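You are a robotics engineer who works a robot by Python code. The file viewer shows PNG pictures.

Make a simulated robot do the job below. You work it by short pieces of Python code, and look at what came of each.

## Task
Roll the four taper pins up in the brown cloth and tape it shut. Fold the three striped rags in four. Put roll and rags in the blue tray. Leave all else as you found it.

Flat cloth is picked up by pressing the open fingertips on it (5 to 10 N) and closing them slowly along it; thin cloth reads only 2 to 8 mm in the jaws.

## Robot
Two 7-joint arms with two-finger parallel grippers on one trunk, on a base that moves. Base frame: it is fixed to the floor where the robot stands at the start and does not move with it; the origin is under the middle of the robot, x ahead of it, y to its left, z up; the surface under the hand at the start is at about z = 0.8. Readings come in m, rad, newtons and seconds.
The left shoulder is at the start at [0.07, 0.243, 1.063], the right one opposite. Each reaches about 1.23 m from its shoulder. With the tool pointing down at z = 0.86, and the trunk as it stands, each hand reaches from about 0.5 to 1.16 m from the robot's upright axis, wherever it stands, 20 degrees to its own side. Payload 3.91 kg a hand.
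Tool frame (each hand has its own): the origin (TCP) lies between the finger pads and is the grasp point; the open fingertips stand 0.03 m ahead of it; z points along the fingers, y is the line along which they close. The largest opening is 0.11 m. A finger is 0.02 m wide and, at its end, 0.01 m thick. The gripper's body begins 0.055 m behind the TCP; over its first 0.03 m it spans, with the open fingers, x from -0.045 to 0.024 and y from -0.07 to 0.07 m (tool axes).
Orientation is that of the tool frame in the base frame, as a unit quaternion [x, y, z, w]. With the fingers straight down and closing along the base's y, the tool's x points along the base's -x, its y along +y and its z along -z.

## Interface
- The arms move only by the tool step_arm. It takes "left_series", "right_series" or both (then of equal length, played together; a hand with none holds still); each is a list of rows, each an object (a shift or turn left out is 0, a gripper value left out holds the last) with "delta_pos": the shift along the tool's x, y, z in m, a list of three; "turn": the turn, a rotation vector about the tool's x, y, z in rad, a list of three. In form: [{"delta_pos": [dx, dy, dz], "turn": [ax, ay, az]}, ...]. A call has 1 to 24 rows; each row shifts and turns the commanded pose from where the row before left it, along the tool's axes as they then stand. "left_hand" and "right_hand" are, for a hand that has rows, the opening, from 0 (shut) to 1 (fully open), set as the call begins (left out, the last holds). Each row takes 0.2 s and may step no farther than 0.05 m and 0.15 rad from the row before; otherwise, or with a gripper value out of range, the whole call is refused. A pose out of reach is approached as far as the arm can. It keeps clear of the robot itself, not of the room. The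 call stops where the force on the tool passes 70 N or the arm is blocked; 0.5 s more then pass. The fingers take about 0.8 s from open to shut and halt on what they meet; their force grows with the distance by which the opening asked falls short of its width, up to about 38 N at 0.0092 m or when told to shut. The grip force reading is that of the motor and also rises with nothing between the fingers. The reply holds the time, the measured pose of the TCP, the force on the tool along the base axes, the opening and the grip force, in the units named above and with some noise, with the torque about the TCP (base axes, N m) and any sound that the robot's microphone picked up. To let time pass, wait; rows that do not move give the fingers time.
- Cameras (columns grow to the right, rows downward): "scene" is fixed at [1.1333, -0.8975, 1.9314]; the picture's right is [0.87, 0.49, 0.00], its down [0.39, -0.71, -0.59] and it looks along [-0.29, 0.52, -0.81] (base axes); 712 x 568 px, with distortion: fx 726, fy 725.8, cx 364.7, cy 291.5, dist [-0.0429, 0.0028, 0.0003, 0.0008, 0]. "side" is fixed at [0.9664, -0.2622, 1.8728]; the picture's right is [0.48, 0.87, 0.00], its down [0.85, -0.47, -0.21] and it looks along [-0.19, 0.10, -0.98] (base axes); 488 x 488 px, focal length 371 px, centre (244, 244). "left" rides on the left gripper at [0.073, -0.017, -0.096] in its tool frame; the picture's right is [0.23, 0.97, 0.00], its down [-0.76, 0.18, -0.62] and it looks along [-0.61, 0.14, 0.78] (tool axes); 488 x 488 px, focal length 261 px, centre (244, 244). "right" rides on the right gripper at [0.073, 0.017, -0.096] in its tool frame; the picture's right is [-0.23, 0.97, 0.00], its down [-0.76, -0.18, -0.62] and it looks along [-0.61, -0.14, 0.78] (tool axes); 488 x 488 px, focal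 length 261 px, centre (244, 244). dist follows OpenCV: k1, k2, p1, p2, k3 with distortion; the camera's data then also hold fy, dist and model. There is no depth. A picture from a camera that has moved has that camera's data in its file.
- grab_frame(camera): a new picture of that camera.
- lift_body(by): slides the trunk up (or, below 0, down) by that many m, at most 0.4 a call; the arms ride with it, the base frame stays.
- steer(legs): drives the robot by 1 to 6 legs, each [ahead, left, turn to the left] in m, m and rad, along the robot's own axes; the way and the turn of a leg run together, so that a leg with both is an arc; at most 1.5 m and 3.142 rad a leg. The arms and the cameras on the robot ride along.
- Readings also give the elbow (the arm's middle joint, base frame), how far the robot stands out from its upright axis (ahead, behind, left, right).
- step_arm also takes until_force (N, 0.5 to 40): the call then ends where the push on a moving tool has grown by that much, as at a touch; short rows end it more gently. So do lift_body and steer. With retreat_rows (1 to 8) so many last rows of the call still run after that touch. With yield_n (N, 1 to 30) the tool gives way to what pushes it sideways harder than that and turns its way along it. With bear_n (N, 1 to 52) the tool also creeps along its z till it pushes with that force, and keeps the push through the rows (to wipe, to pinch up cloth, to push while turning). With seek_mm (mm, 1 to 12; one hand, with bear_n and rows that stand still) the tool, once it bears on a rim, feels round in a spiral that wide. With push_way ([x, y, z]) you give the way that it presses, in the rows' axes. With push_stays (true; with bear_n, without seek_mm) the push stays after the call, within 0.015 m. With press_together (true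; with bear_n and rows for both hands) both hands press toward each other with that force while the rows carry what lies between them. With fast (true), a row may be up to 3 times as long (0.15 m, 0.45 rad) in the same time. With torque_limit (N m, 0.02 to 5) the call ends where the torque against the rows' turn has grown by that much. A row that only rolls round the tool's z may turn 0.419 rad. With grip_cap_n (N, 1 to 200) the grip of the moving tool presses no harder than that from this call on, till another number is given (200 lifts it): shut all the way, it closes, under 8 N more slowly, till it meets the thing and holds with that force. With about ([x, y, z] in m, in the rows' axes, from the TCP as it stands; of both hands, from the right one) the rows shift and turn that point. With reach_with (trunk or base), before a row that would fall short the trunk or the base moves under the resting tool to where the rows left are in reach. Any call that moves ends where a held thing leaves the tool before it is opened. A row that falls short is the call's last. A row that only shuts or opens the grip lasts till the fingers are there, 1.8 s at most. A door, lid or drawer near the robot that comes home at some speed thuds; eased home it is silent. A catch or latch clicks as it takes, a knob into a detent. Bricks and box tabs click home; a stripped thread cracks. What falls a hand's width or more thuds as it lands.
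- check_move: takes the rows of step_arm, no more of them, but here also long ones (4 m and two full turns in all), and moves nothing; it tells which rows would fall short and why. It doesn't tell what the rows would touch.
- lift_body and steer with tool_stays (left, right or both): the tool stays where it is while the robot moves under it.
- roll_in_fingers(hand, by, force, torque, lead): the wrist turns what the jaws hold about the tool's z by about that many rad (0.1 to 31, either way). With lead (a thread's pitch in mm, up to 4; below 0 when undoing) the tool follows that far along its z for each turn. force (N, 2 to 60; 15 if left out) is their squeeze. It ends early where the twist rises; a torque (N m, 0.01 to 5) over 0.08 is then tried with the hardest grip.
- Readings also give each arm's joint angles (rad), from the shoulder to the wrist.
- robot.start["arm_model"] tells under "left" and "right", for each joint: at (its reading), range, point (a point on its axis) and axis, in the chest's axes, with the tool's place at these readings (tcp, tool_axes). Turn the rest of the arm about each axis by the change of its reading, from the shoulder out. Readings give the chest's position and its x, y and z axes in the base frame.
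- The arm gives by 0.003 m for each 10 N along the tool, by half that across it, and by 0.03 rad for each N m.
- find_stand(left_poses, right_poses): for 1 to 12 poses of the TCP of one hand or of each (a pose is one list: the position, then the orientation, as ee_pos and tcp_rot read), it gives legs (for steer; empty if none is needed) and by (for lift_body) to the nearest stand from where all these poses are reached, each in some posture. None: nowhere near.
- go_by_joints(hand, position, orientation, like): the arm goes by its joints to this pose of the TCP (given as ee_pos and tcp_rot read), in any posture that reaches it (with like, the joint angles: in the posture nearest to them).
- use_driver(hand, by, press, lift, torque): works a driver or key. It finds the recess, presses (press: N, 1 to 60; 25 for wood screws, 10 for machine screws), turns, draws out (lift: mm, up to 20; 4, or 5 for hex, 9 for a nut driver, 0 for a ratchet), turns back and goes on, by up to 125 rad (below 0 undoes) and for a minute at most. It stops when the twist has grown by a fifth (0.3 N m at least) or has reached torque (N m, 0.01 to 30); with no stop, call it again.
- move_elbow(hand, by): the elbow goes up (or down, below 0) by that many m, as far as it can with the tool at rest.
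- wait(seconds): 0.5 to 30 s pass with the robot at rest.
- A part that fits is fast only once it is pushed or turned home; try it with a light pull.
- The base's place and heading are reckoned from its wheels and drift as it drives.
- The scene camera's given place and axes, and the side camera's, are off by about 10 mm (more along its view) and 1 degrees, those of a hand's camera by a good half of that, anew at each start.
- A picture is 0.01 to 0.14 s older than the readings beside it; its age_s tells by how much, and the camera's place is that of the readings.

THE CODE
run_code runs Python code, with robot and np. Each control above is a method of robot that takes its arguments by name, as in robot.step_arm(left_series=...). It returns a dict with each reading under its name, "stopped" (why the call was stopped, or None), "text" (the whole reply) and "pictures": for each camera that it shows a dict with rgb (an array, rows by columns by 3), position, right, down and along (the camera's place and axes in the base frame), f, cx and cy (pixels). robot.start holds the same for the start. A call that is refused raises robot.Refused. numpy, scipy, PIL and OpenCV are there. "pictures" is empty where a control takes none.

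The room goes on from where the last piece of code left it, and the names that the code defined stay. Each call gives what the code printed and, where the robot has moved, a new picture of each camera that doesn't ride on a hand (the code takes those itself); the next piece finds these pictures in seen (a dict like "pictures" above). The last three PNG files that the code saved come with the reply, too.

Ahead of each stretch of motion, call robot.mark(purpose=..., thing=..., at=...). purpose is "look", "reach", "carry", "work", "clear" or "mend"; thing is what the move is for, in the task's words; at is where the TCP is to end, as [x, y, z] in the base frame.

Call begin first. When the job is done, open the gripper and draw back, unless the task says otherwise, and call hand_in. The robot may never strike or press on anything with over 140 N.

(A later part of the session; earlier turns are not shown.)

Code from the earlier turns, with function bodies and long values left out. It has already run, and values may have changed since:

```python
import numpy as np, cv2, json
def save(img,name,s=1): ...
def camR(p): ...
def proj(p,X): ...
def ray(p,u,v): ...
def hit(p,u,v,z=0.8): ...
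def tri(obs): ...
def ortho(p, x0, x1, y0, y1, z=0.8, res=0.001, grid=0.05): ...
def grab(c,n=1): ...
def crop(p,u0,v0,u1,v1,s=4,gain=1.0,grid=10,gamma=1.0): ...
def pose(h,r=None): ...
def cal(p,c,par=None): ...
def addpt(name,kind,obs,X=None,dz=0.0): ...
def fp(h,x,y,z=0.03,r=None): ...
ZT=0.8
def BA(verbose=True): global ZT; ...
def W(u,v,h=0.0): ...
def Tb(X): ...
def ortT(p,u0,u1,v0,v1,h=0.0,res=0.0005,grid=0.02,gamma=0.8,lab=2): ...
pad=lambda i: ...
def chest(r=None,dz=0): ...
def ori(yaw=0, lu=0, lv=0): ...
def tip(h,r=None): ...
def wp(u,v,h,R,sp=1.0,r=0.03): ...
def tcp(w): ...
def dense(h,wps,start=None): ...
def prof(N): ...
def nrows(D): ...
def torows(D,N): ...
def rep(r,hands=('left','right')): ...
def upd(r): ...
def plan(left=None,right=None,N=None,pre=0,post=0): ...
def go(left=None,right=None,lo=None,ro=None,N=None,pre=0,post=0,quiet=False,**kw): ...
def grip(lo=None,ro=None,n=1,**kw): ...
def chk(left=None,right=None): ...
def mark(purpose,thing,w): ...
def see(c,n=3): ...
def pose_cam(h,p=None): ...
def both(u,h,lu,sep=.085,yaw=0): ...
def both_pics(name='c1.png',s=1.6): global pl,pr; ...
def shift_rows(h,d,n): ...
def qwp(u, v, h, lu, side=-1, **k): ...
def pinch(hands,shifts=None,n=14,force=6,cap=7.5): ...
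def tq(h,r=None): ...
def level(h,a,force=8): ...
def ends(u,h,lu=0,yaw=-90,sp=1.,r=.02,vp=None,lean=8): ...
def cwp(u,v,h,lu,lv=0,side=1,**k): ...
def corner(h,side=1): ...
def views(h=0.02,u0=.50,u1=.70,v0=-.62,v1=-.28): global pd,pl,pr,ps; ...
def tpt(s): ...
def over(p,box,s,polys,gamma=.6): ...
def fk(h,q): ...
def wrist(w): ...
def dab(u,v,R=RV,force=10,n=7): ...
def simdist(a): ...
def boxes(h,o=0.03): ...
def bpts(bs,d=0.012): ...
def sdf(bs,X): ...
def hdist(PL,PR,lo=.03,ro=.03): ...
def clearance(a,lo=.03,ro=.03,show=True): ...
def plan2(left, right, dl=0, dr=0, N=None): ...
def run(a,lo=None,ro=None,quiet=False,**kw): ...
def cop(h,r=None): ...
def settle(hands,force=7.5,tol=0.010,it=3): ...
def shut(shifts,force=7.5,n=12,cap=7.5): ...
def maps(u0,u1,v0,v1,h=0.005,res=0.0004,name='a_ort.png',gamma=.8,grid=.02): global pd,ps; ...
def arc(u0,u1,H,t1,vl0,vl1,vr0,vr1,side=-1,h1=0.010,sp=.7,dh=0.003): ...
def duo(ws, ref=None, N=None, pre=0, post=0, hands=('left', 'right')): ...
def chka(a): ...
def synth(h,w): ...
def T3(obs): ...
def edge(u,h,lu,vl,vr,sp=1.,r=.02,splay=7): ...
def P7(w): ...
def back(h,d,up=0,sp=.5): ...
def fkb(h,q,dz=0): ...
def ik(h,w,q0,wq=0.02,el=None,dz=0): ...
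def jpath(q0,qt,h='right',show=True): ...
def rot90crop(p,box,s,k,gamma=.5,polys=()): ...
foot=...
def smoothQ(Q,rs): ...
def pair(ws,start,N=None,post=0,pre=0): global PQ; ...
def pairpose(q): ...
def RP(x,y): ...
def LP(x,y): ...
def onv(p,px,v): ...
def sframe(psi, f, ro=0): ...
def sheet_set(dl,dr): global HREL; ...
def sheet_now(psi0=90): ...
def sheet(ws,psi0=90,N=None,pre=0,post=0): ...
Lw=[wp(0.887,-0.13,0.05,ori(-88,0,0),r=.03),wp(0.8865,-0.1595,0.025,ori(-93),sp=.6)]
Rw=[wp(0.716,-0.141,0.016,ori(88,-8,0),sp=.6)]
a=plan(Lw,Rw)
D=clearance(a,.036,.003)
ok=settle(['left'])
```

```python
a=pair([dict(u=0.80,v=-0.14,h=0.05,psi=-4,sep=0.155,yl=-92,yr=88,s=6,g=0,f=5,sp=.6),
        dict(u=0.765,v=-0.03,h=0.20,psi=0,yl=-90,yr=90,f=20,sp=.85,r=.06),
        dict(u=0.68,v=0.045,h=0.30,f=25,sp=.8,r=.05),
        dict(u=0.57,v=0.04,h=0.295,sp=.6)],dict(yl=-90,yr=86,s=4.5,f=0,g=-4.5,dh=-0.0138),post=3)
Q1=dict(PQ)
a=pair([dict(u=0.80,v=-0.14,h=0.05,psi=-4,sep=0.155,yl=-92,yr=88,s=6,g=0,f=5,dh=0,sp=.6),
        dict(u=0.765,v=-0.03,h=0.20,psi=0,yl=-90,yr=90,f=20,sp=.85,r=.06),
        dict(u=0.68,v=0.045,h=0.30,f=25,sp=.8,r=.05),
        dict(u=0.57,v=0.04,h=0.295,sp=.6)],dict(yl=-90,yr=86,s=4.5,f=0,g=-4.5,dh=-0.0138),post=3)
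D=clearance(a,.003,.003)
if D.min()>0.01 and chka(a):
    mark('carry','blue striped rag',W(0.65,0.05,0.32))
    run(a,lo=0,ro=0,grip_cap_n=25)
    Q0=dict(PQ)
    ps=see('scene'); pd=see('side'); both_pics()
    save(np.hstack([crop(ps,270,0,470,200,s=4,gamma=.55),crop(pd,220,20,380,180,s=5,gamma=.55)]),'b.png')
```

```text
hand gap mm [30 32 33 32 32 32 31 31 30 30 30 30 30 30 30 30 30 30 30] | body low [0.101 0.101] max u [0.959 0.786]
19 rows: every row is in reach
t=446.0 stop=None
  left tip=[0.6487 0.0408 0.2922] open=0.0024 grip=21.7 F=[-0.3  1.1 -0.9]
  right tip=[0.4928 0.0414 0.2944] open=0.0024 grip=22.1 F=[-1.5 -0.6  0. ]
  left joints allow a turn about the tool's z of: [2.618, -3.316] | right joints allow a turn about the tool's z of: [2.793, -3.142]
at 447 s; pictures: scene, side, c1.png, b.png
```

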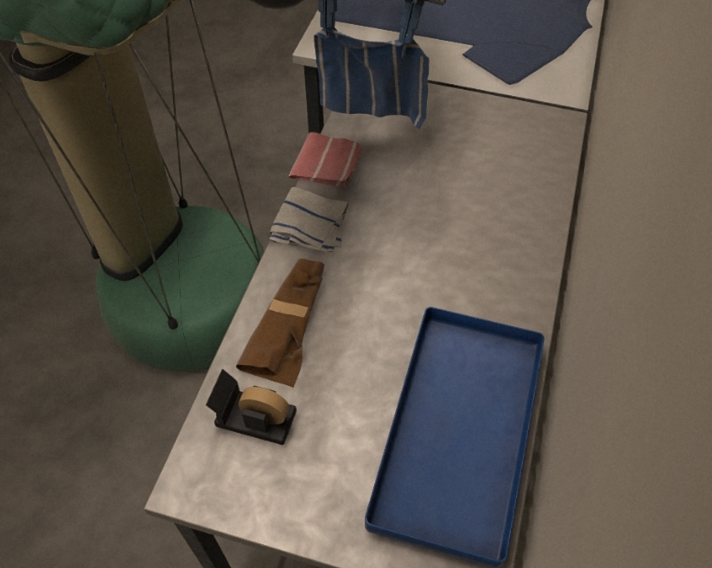

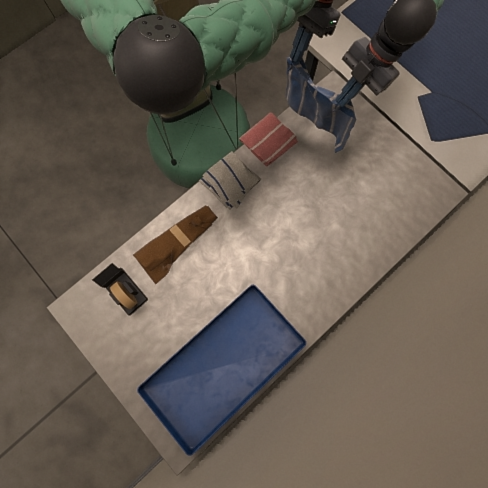

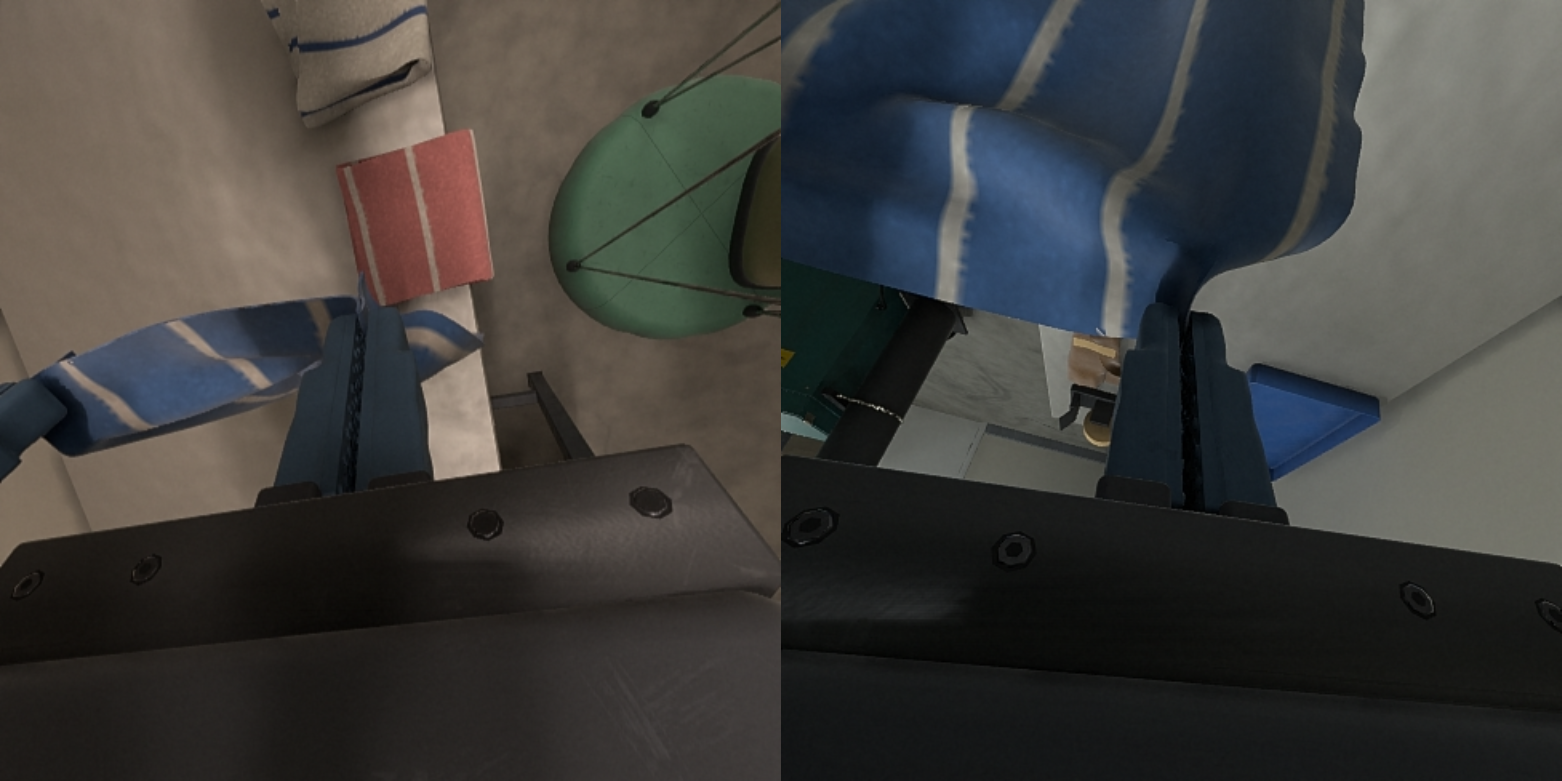

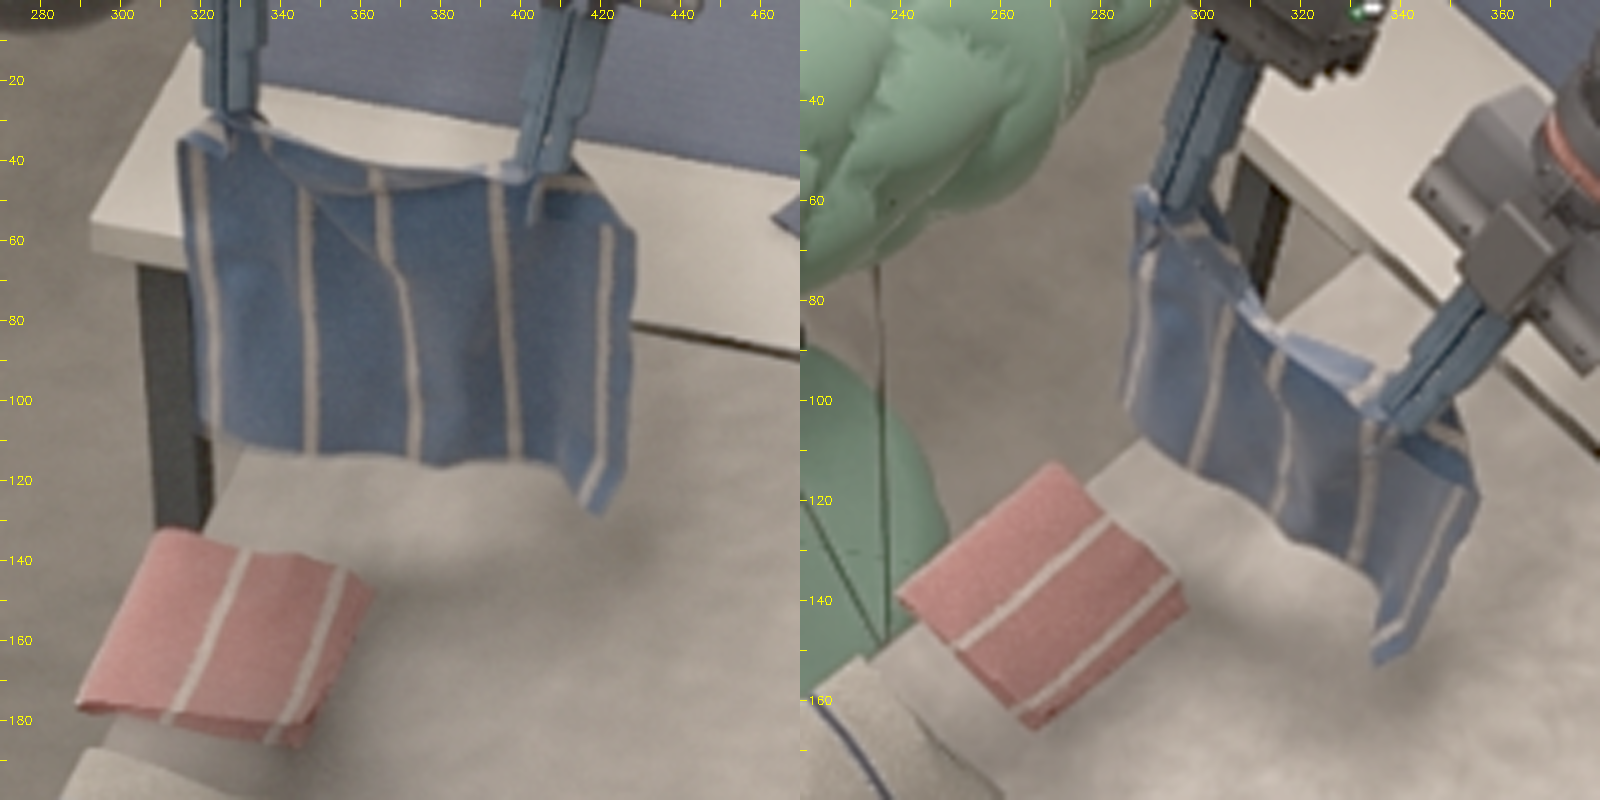

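```python
for n,a_,b_ in [('C',(420,129),(336,153.5)),('s5',(415.5,125),(334.5,149)),('s4',(399,115.5),(331,133)),('s3',(374,116.5),(316,125.5)),('s2',(348,114),(299,114.5)),('s1',(324,110),(286,102))]:
    print(n,T3([(ps,*a_),(pd,*b_)]))
a=pair([dict(u=0.566,v=0.035,h=0.262,sep=0.159,sp=.5,r=.02),
        dict(u=0.566,v=0.085,h=0.205,f=30,sp=.5,r=.04),
        dict(u=0.566,v=0.178,h=0.135,f=28,sp=.5)],Q0,post=1)
D=clearance(a,.003,.003); chka(a)
```

```text
C (array([0.6905, 0.0621, 0.0618]), array([0.001, 0.001]))
s5 (array([0.6786, 0.0664, 0.0667]), array([0.0006, 0.0006]))
s4 (array([0.6317, 0.104 , 0.0512]), array([0., 0.]))
s3 (array([0.579 , 0.0918, 0.0443]), array([0.0022, 0.0022]))
s2 (array([0.5216, 0.0743, 0.0526]), array([0.0006, 0.0006]))
s1 (array([0.4635, 0.0755, 0.0497]), array([0.0003, 0.0003]))
hand gap mm [32 33 33 33 33 33 33 33 33 33 33 33] | body low [0.182 0.186] max u [0.732 0.554]
12 rows: every row is in reach
at 447 s; pictures: scene, side
```

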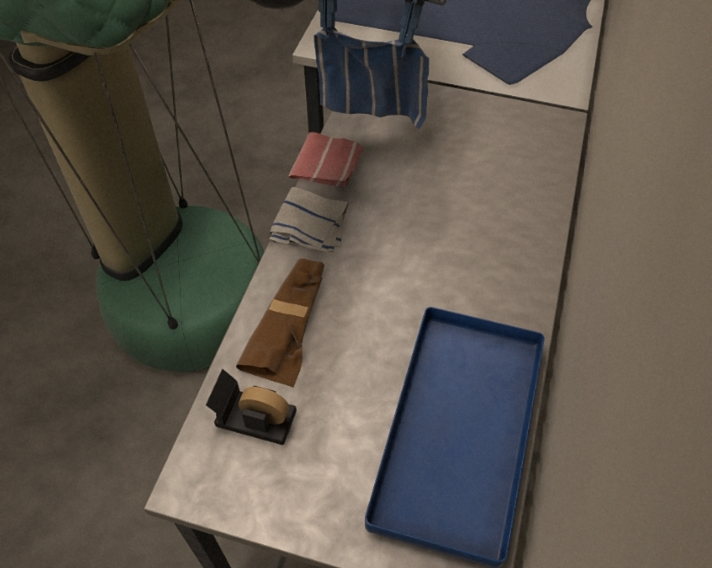

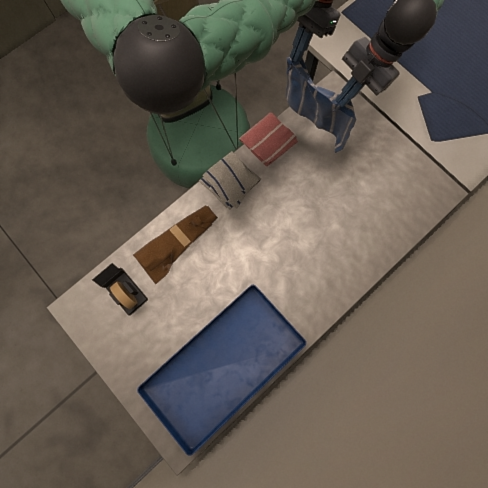

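```python
a=pair([dict(u=0.556,v=0.022,h=0.264,sep=0.159,sp=.5,r=.015),
        dict(u=0.556,v=0.08,h=0.21,f=30,sp=.5,r=.04),
        dict(u=0.556,v=0.185,h=0.135,f=28,sp=.5)],Q0,post=1)
D=clearance(a,.003,.003)
if D.min()>0.01 and chka(a):
    mark('work','blue striped rag',W(0.64,0.2,0.16))
    run(a); Q0=dict(PQ)
    both_pics()
    maps(0.40,0.76,-0.02,0.32,res=0.0005,gamma=.6)
```

```text
hand gap mm [32 33 33 33 33 33 33 33 33 33 33 33 33] | body low [0.182 0.187] max u [0.729 0.551]
13 rows: every row is in reach
t=450.1 stop=None
  left tip=[0.6351 0.1848 0.1354] open=0.0024 grip=21.7 F=[ 0.2  1.  -0.8]
  right tip=[0.4753 0.1851 0.1347] open=0.0024 grip=21.8 F=[-1.7 -0.2 -0.1]
  left joints allow a turn about the tool's z of: [2.269, -3.665] | right joints allow a turn about the tool's z of: [2.793, -3.316]
at 451 s; pictures: scene, side, c1.png, a_ort.png
```

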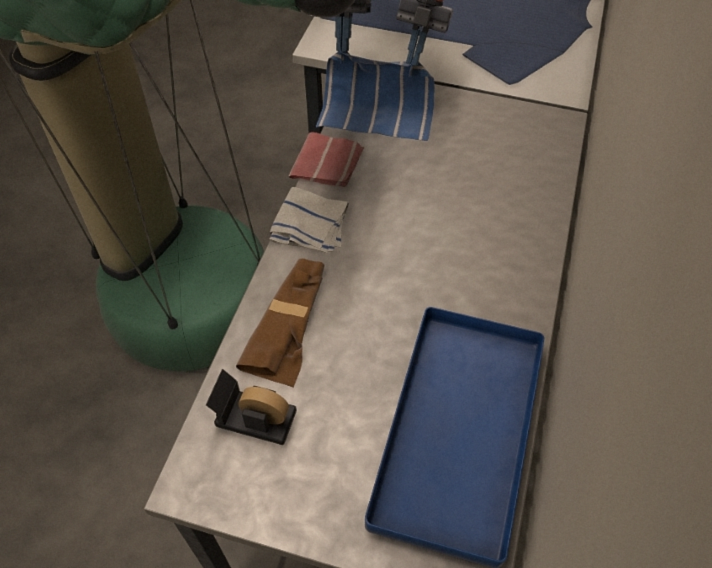

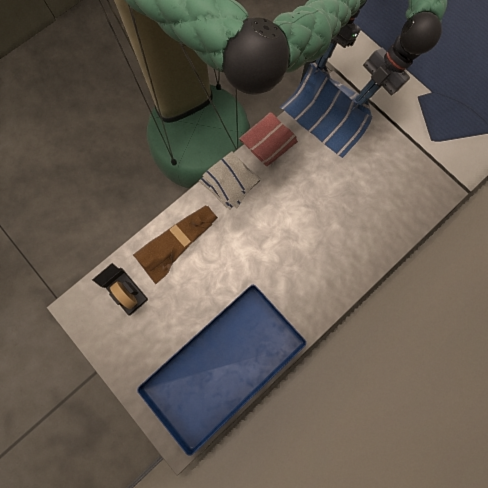

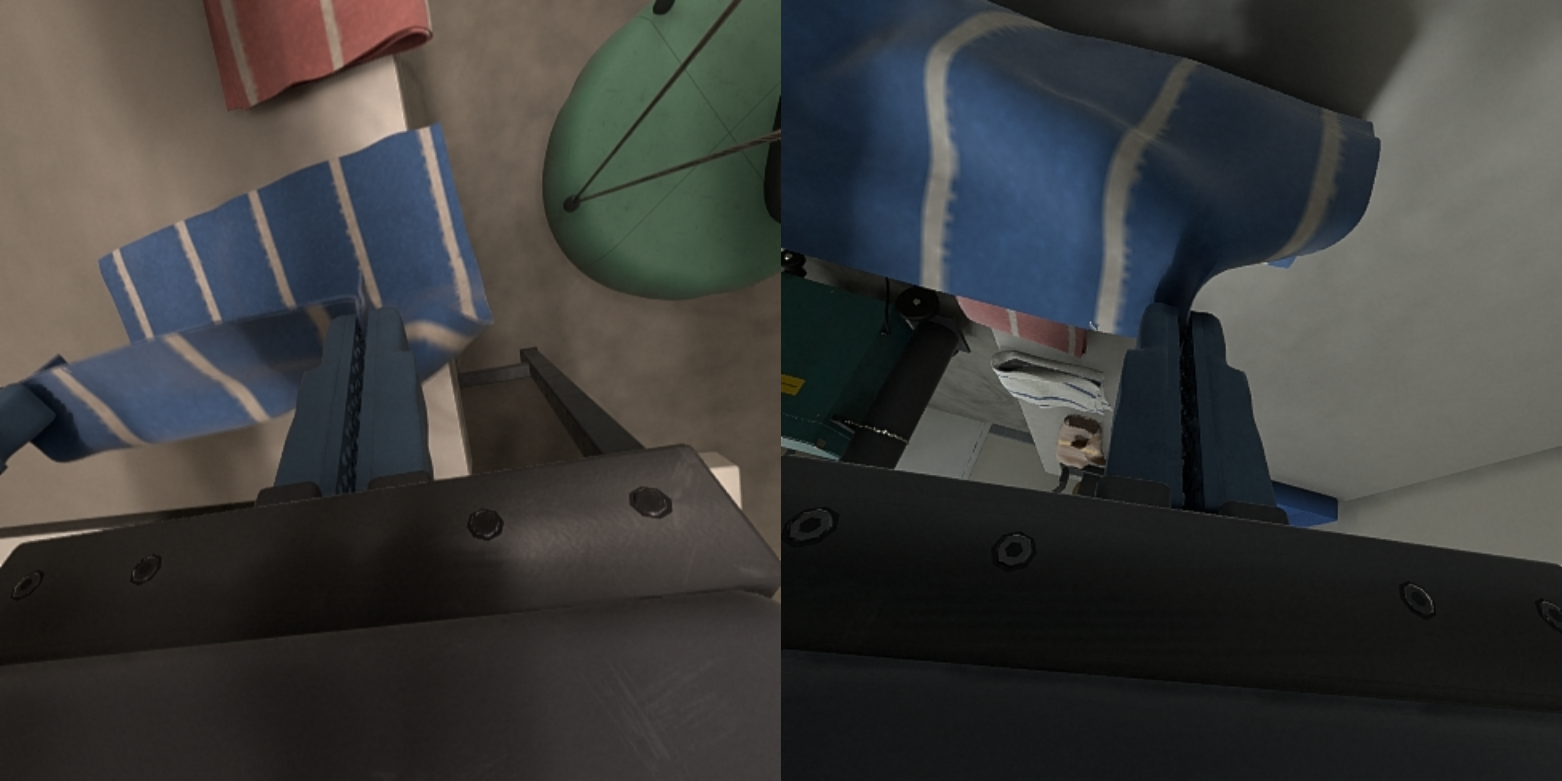

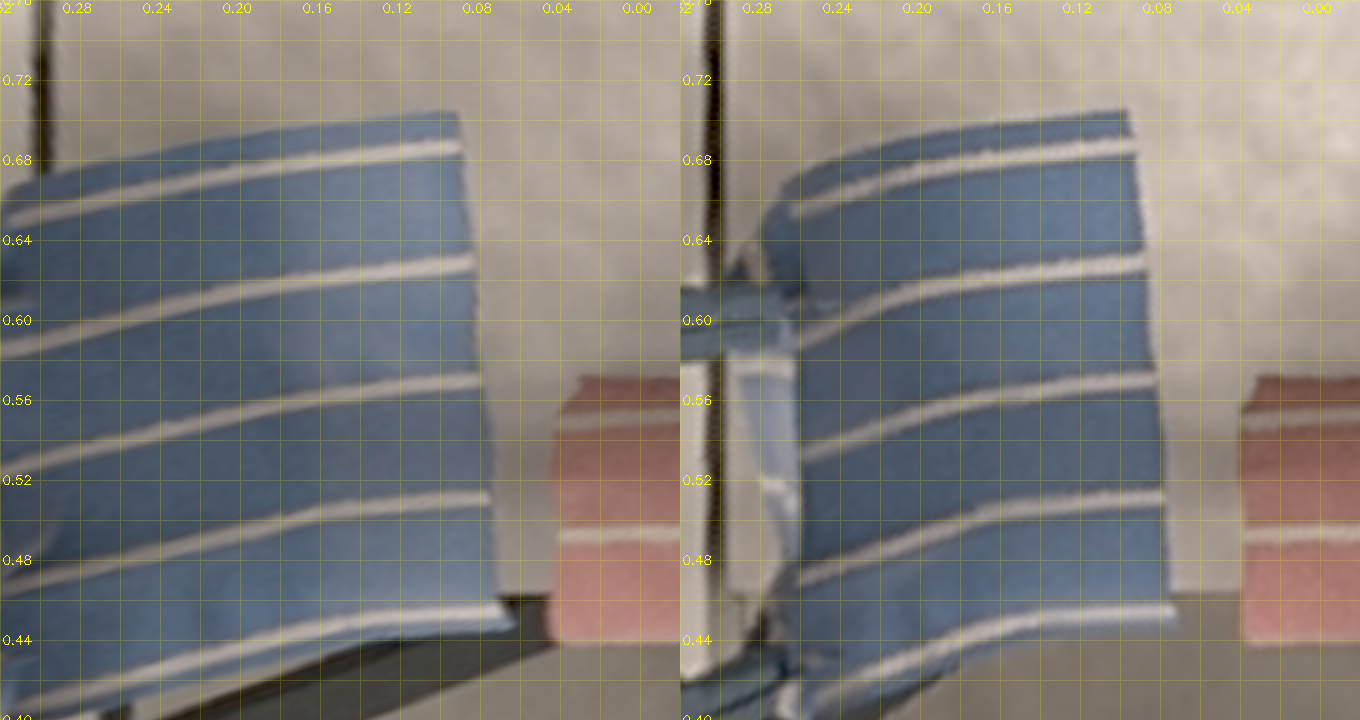

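```python
a=pair([dict(u=0.56,v=0.182,h=0.11,f=16,psi=2,yl=-88,yr=92,sp=.5,r=.02),
        dict(u=0.566,v=0.128,h=0.078,f=0,psi=5,yl=-85,yr=95,s=3,sp=.5,r=.03),
        dict(u=0.569,v=0.089,h=0.03,s=1.5,sep=0.16,sp=.4)],Q0,post=1)
D=clearance(a,.003,.003)
if D.min()>0.01 and chka(a):
    run(a); Q0=dict(PQ)
    both_pics()
    maps(0.40,0.76,-0.02,0.32,res=0.0005,gamma=.6)
```

```text
hand gap mm [35 35 34 32 29 28 26 25 24 24] | body low [0.113 0.114] max u [0.725 0.559]
10 rows: every row is in reach
t=453.0 stop=None
  left tip=[0.6493 0.0959 0.0306] open=0.0024 grip=21.3 F=[-0.1  1.  -0.8]
  right tip=[0.4885 0.0825 0.0298] open=0.0024 grip=21.5 F=[-1.  -0.4  0. ]
  left joints allow a turn about the tool's z of: [2.793, -3.84] | right joints allow a turn about the tool's z of: [3.665, -3.316]
at 453 s; pictures: scene, side, c1.png, a_ort.png
```

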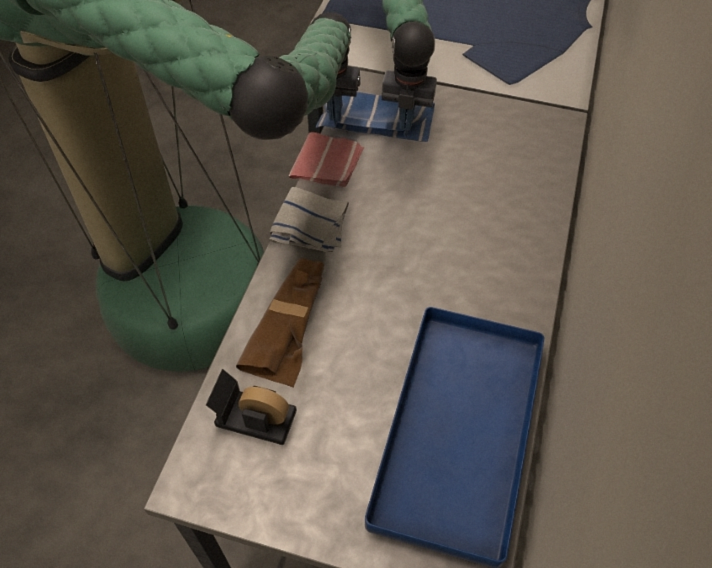

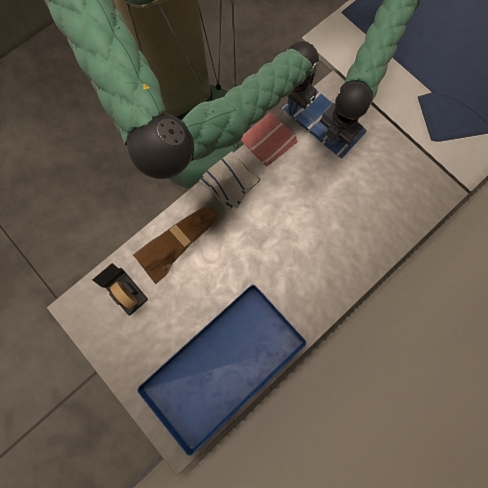

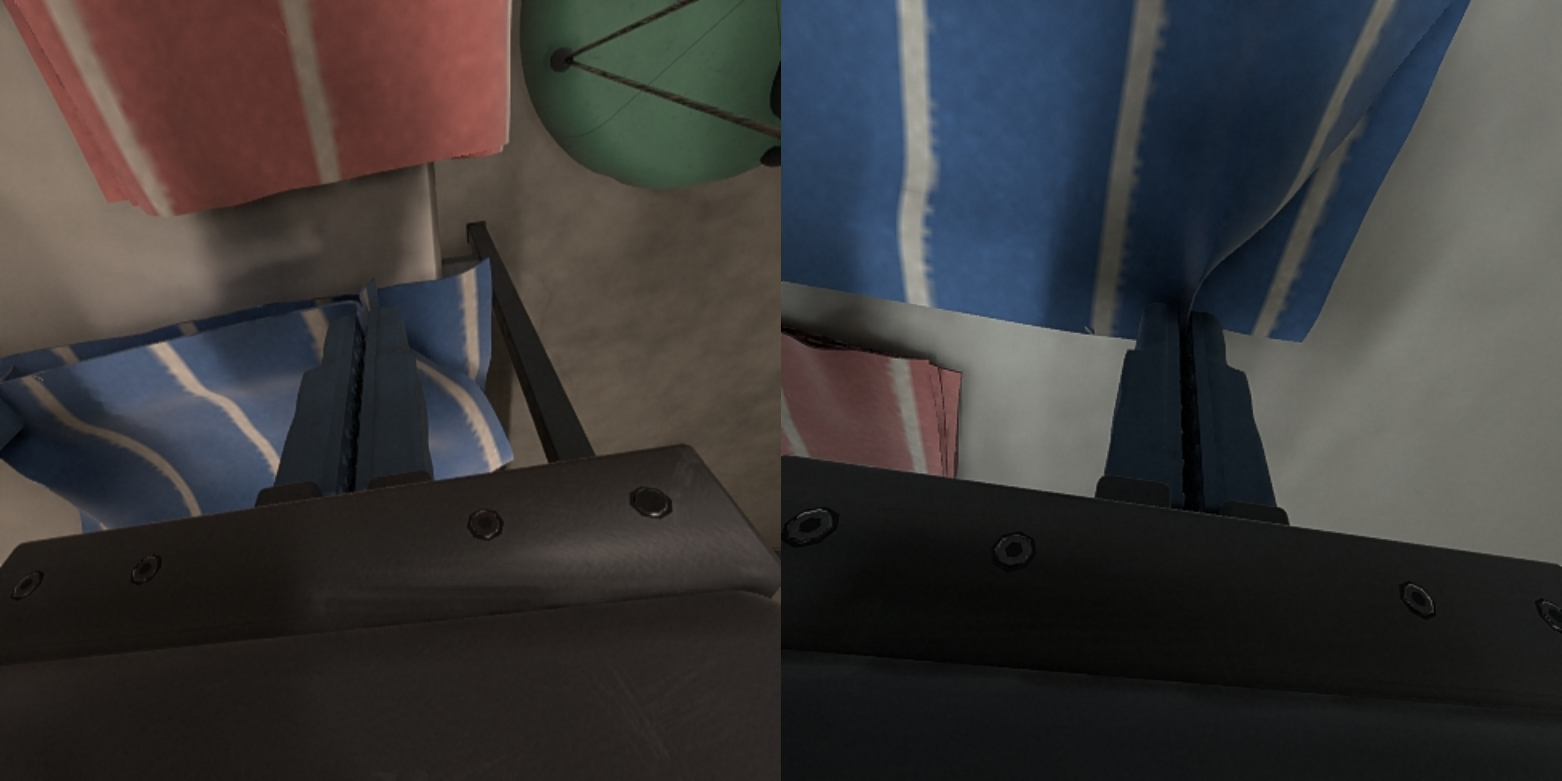

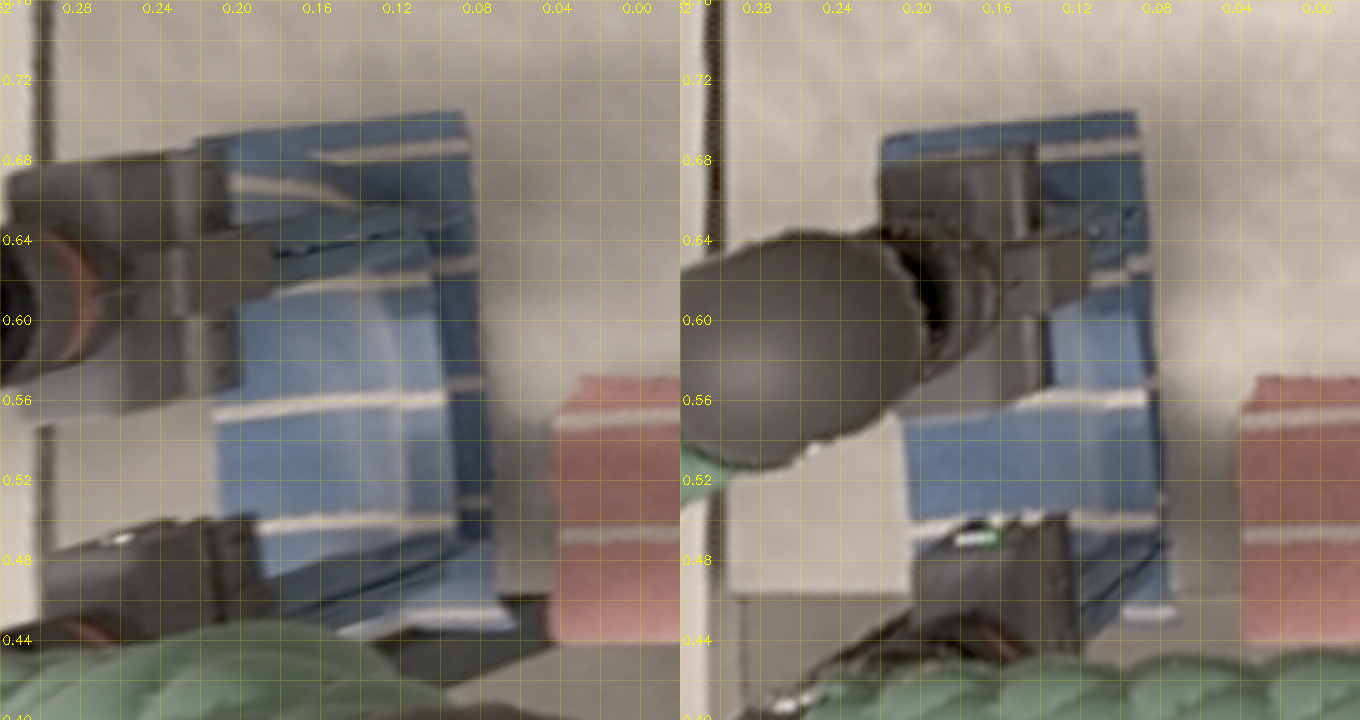

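```python
a=pair([dict(h=0.06,sep=0.166,sp=.4)],Q0,pre=3,post=1)
mark('clear','blue striped rag',W(0.652,0.096,0.09))
run(a,lo=.042,ro=.042); Q0=dict(PQ)
both_pics()
maps(0.40,0.76,-0.02,0.32,res=0.0005,gamma=.6)
```

```text
t=455.0 stop=None
  left tip=[0.652  0.0962 0.0599] open=0.0424 grip=0.1 F=[ 0.   0.6 -0.5]
  right tip=[0.4866 0.0823 0.0606] open=0.0424 grip=0.1 F=[-1.3 -0.5 -0.1]
  left joints allow a turn about the tool's z of: [2.793, -3.665] | right joints allow a turn about the tool's z of: [3.491, -3.316]
at 455 s; pictures: scene, side, c1.png, a_ort.png
```

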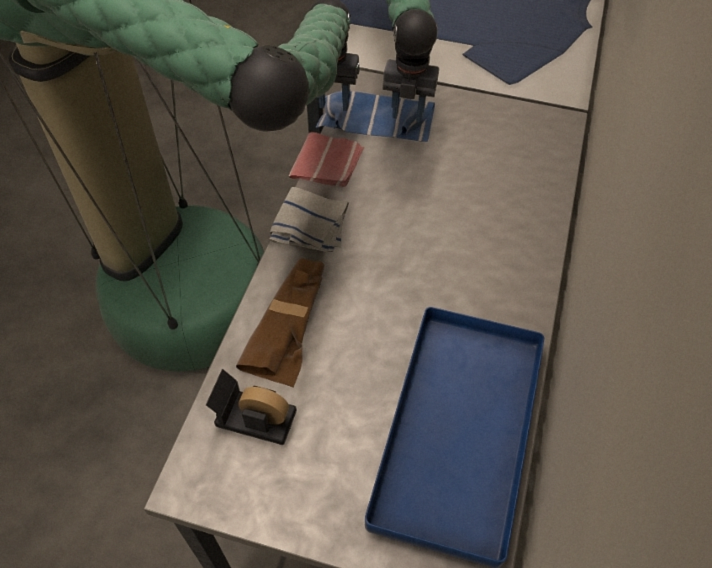

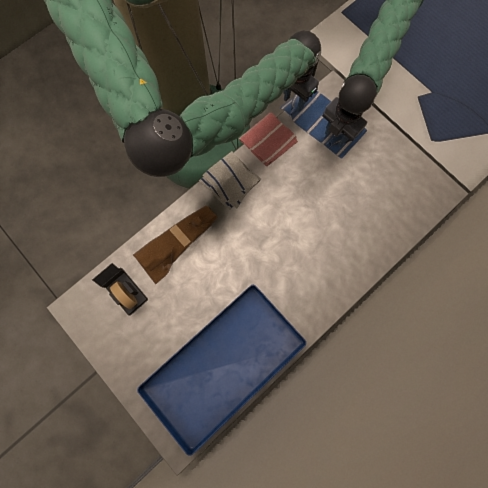

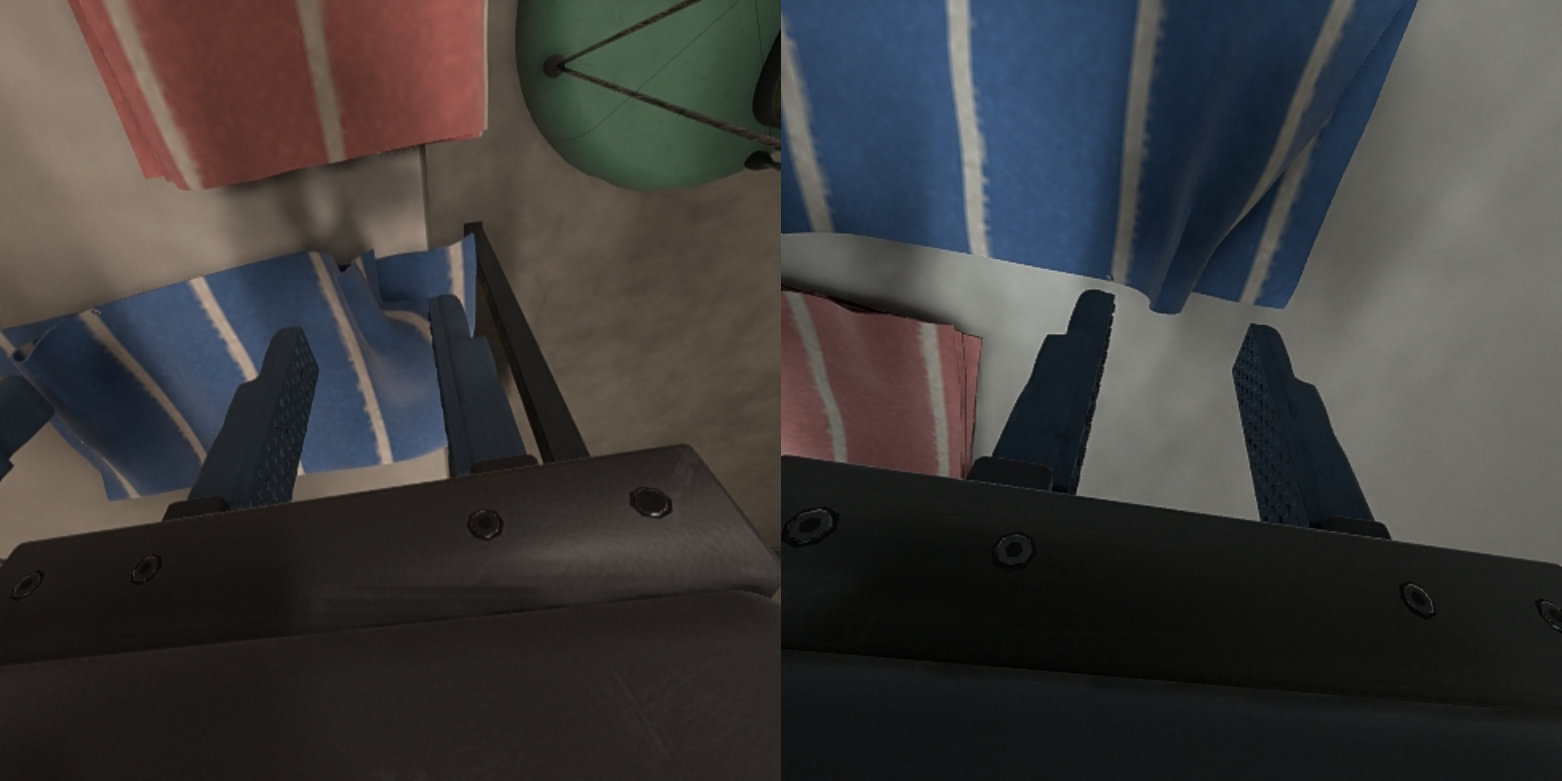

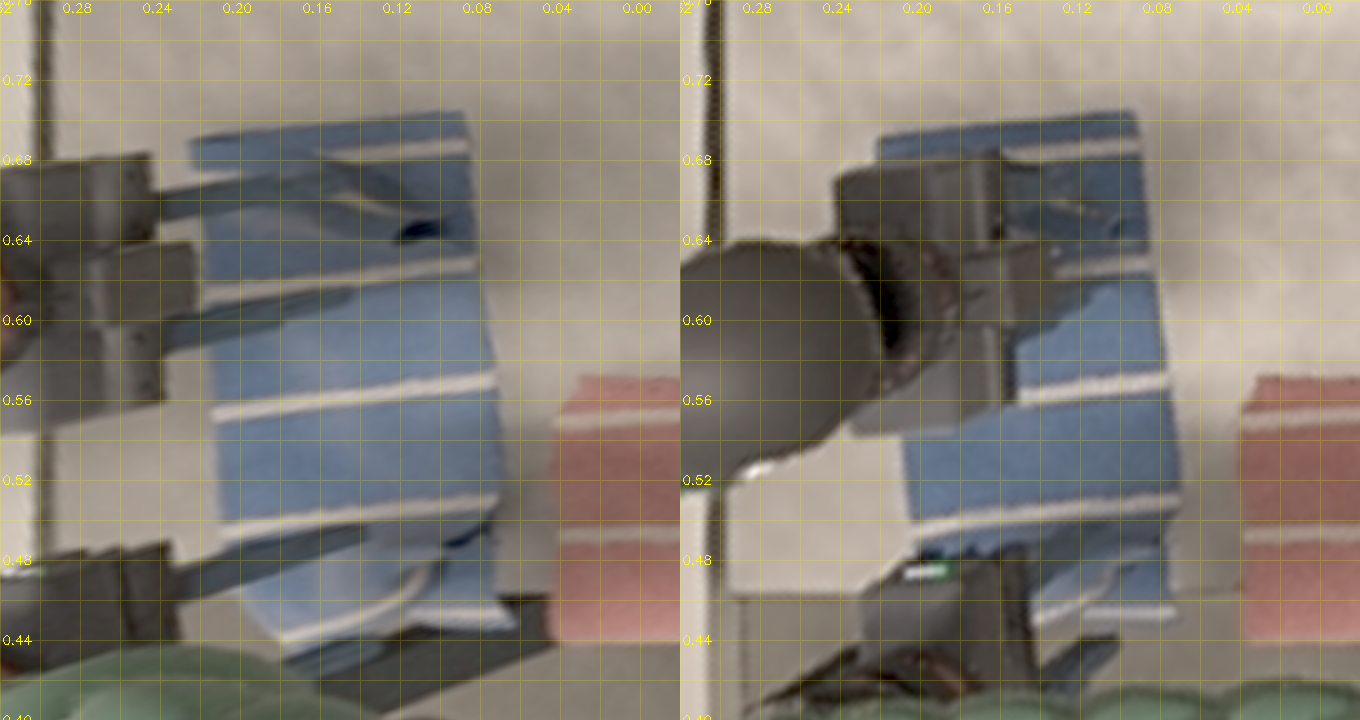

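```python
pr=see('right',6); pl=see('left',6); ps=see('scene',8); pd=see('side',8)
save(np.hstack([crop(pr,180,130,320,270,s=6,gamma=.5),crop(pr,0,170,140,310,s=6,gamma=.5)]),'c2.png')
save(np.hstack([crop(pl,190,80,350,220,s=6,gamma=.5),crop(ps,310,80,440,150,s=7,gamma=.5).repeat(1,0)[:490].tolist() and np.vstack([crop(ps,310,80,440,150,s=7,gamma=.5),np.zeros((350,910,3),np.uint8)])]),'c3.png')
```

```text
at 455 s; pictures: c2.png, c3.png
```

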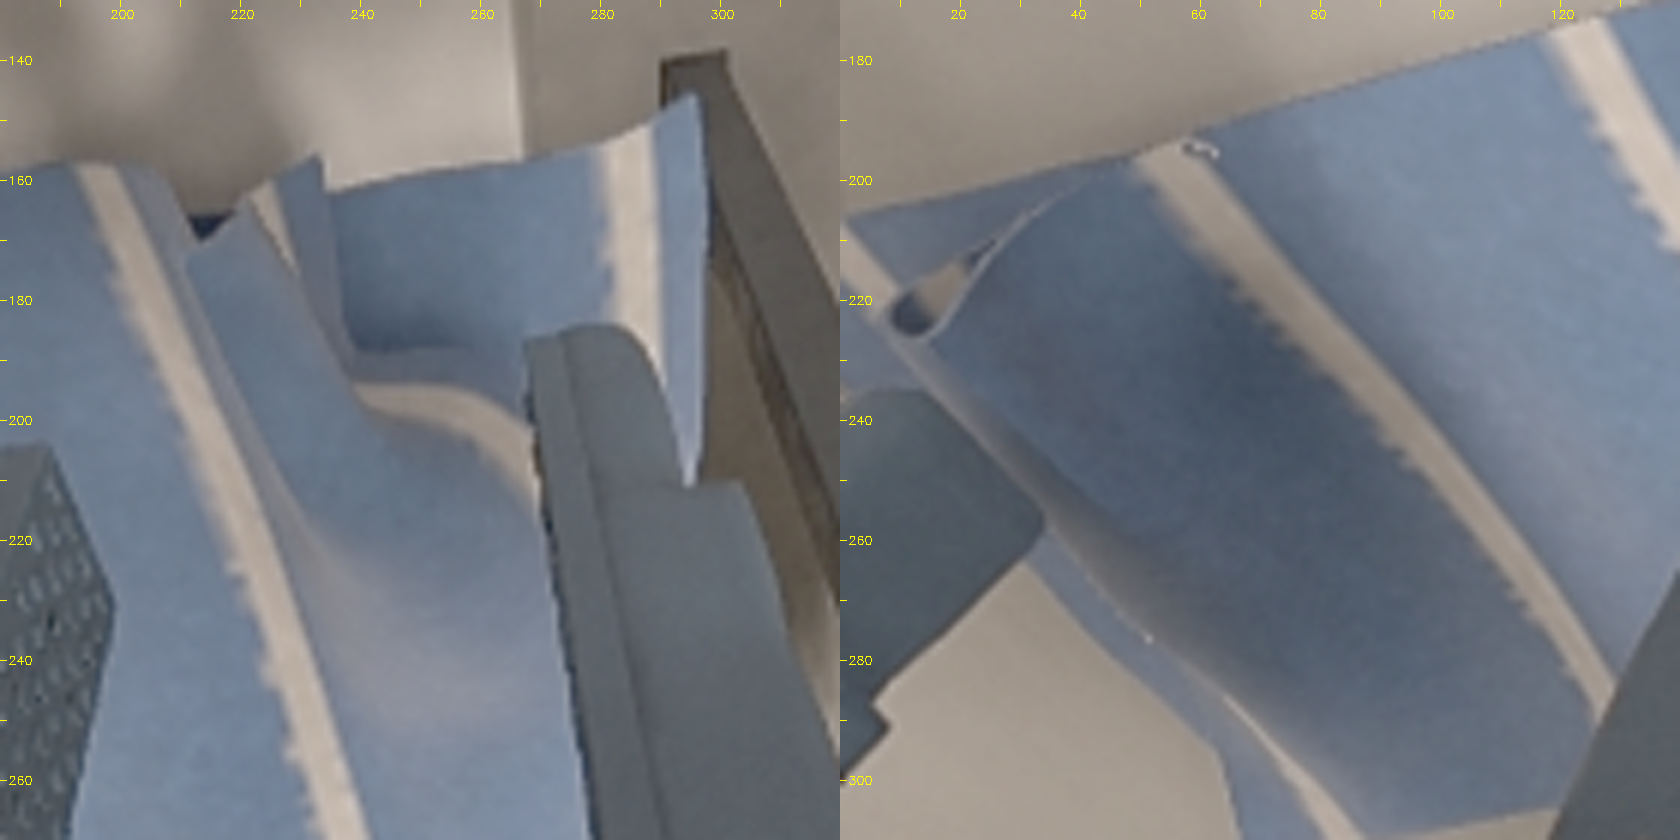

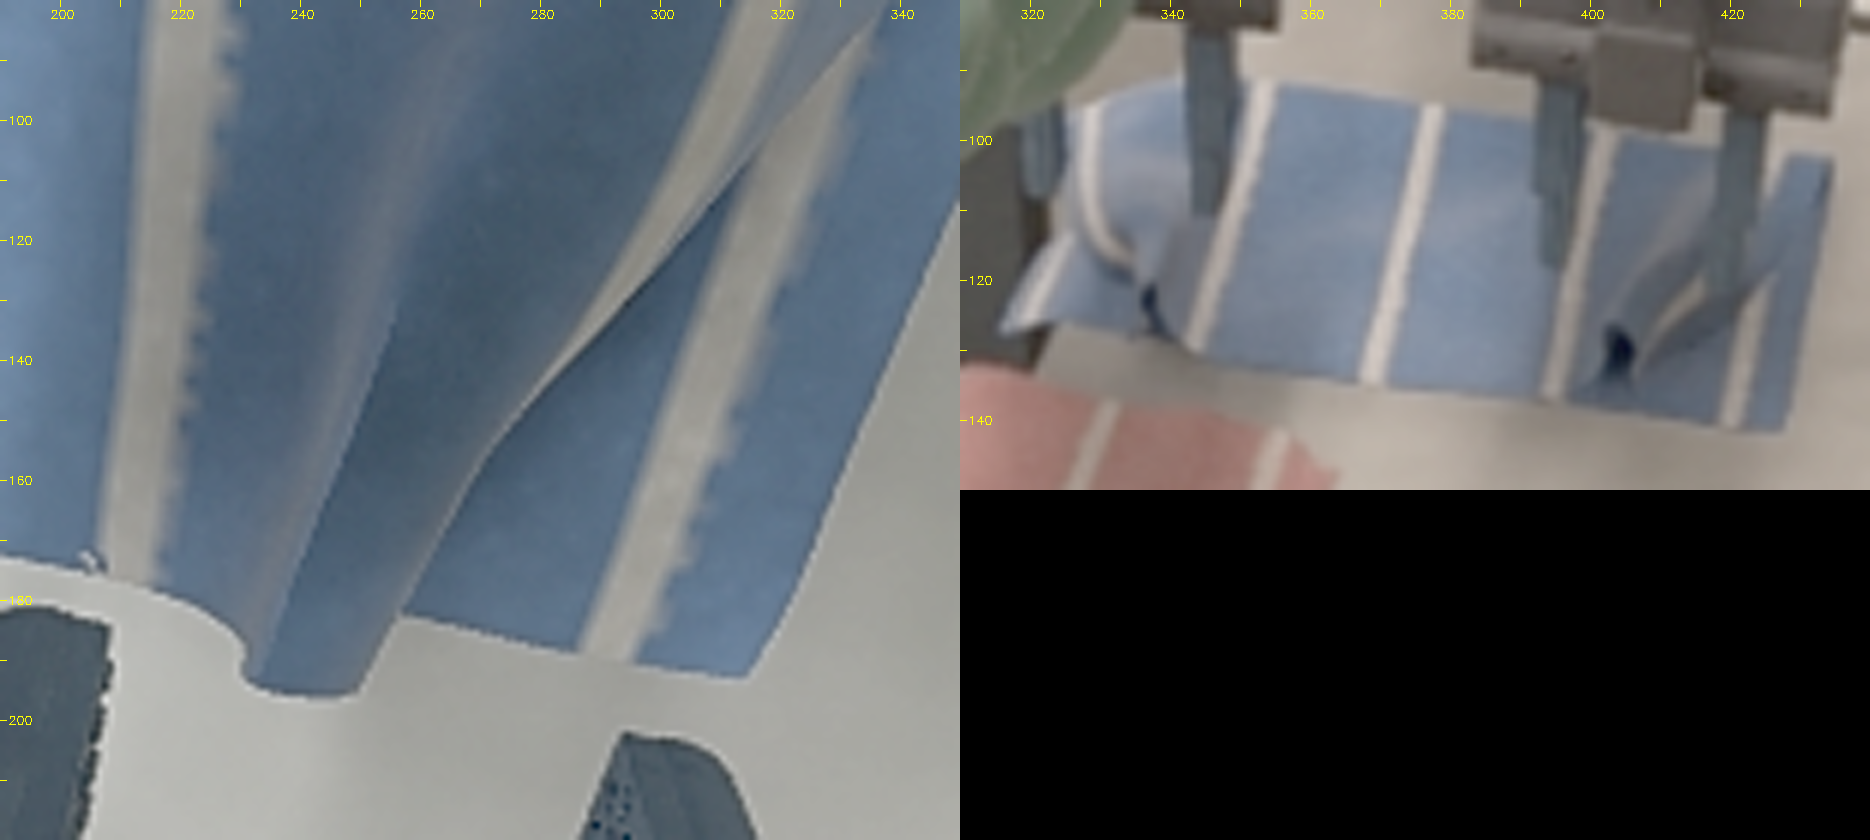

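```python
print('far crest',T3([(pl,240,196),(pr,12,225.5)]),T3([(pl,240,196),(ps,404,126)]))
print('near crest',T3([(pr,213,170),(ps,337,120)]),'near corner',T3([(pr,233,156),(ps,334,129)]))
for px in [(257,183),(275,148),(290,133),(310,112),(335,85)]: print('far edge',px,[Tb(hit(pl,*px,ZT+z)).round(3) for z in (.006,.014)])
for px in [(233,156),(237,188),(255,188),(268,195)]: print('near edge',px,[Tb(hit(pr,*px,ZT+z)).round(3) for z in (.006,.014)])
save(np.hstack([ortT(pl,0.60,0.73,0.06,0.19,h=0.008,res=0.0002,grid=.01,gamma=.5),ortT(pr,0.42,0.55,0.05,0.18,h=0.008,res=0.0002,grid=.01,gamma=.5)]),'c2.png')
save(np.hstack([np.vstack([ortT(p,0.60,0.73,0.06,0.19,h=0.008,res=0.0003,grid=.01,gamma=.5),ortT(p,0.42,0.55,0.06,0.19,h=0.008,res=0.0003,grid=.01,gamma=.5)]) for p in (ps,pd)]),'c3.png')
```

```text
far crest (array([0.6478, 0.0913, 0.0352]), array([0.0006, 0.0006])) (array([0.6478, 0.0909, 0.0356]), array([0.0004, 0.0004]))
near crest (array([0.4967, 0.0692, 0.034 ]), array([0.0005, 0.0005])) near corner (array([4.87e-01, 7.43e-02, 3.00e-04]), array([0.0005, 0.0005]))
far edge (257, 183) [array([0.66 , 0.089, 0.006]), array([0.659, 0.093, 0.014])]
far edge (275, 148) [array([0.663, 0.116, 0.006]), array([0.661, 0.118, 0.014])]
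far edge (290, 133) [array([0.668, 0.128, 0.006]), array([0.667, 0.129, 0.014])]
far edge (310, 112) [array([0.675, 0.142, 0.006]), array([0.673, 0.143, 0.014])]
far edge (335, 85) [array([0.682, 0.159, 0.006]), array([0.679, 0.16 , 0.014])]
near edge (233, 156) [array([0.487, 0.073, 0.006]), array([0.486, 0.07 , 0.014])]
near edge (237, 188) [array([0.488, 0.097, 0.006]), array([0.487, 0.093, 0.014])]
near edge (255, 188) [array([0.474, 0.099, 0.006]), array([0.474, 0.094, 0.014])]
near edge (268, 195) [array([0.465, 0.106, 0.006]), array([0.465, 0.101, 0.014])]
at 455 s; pictures: c2.png, c3.png
```

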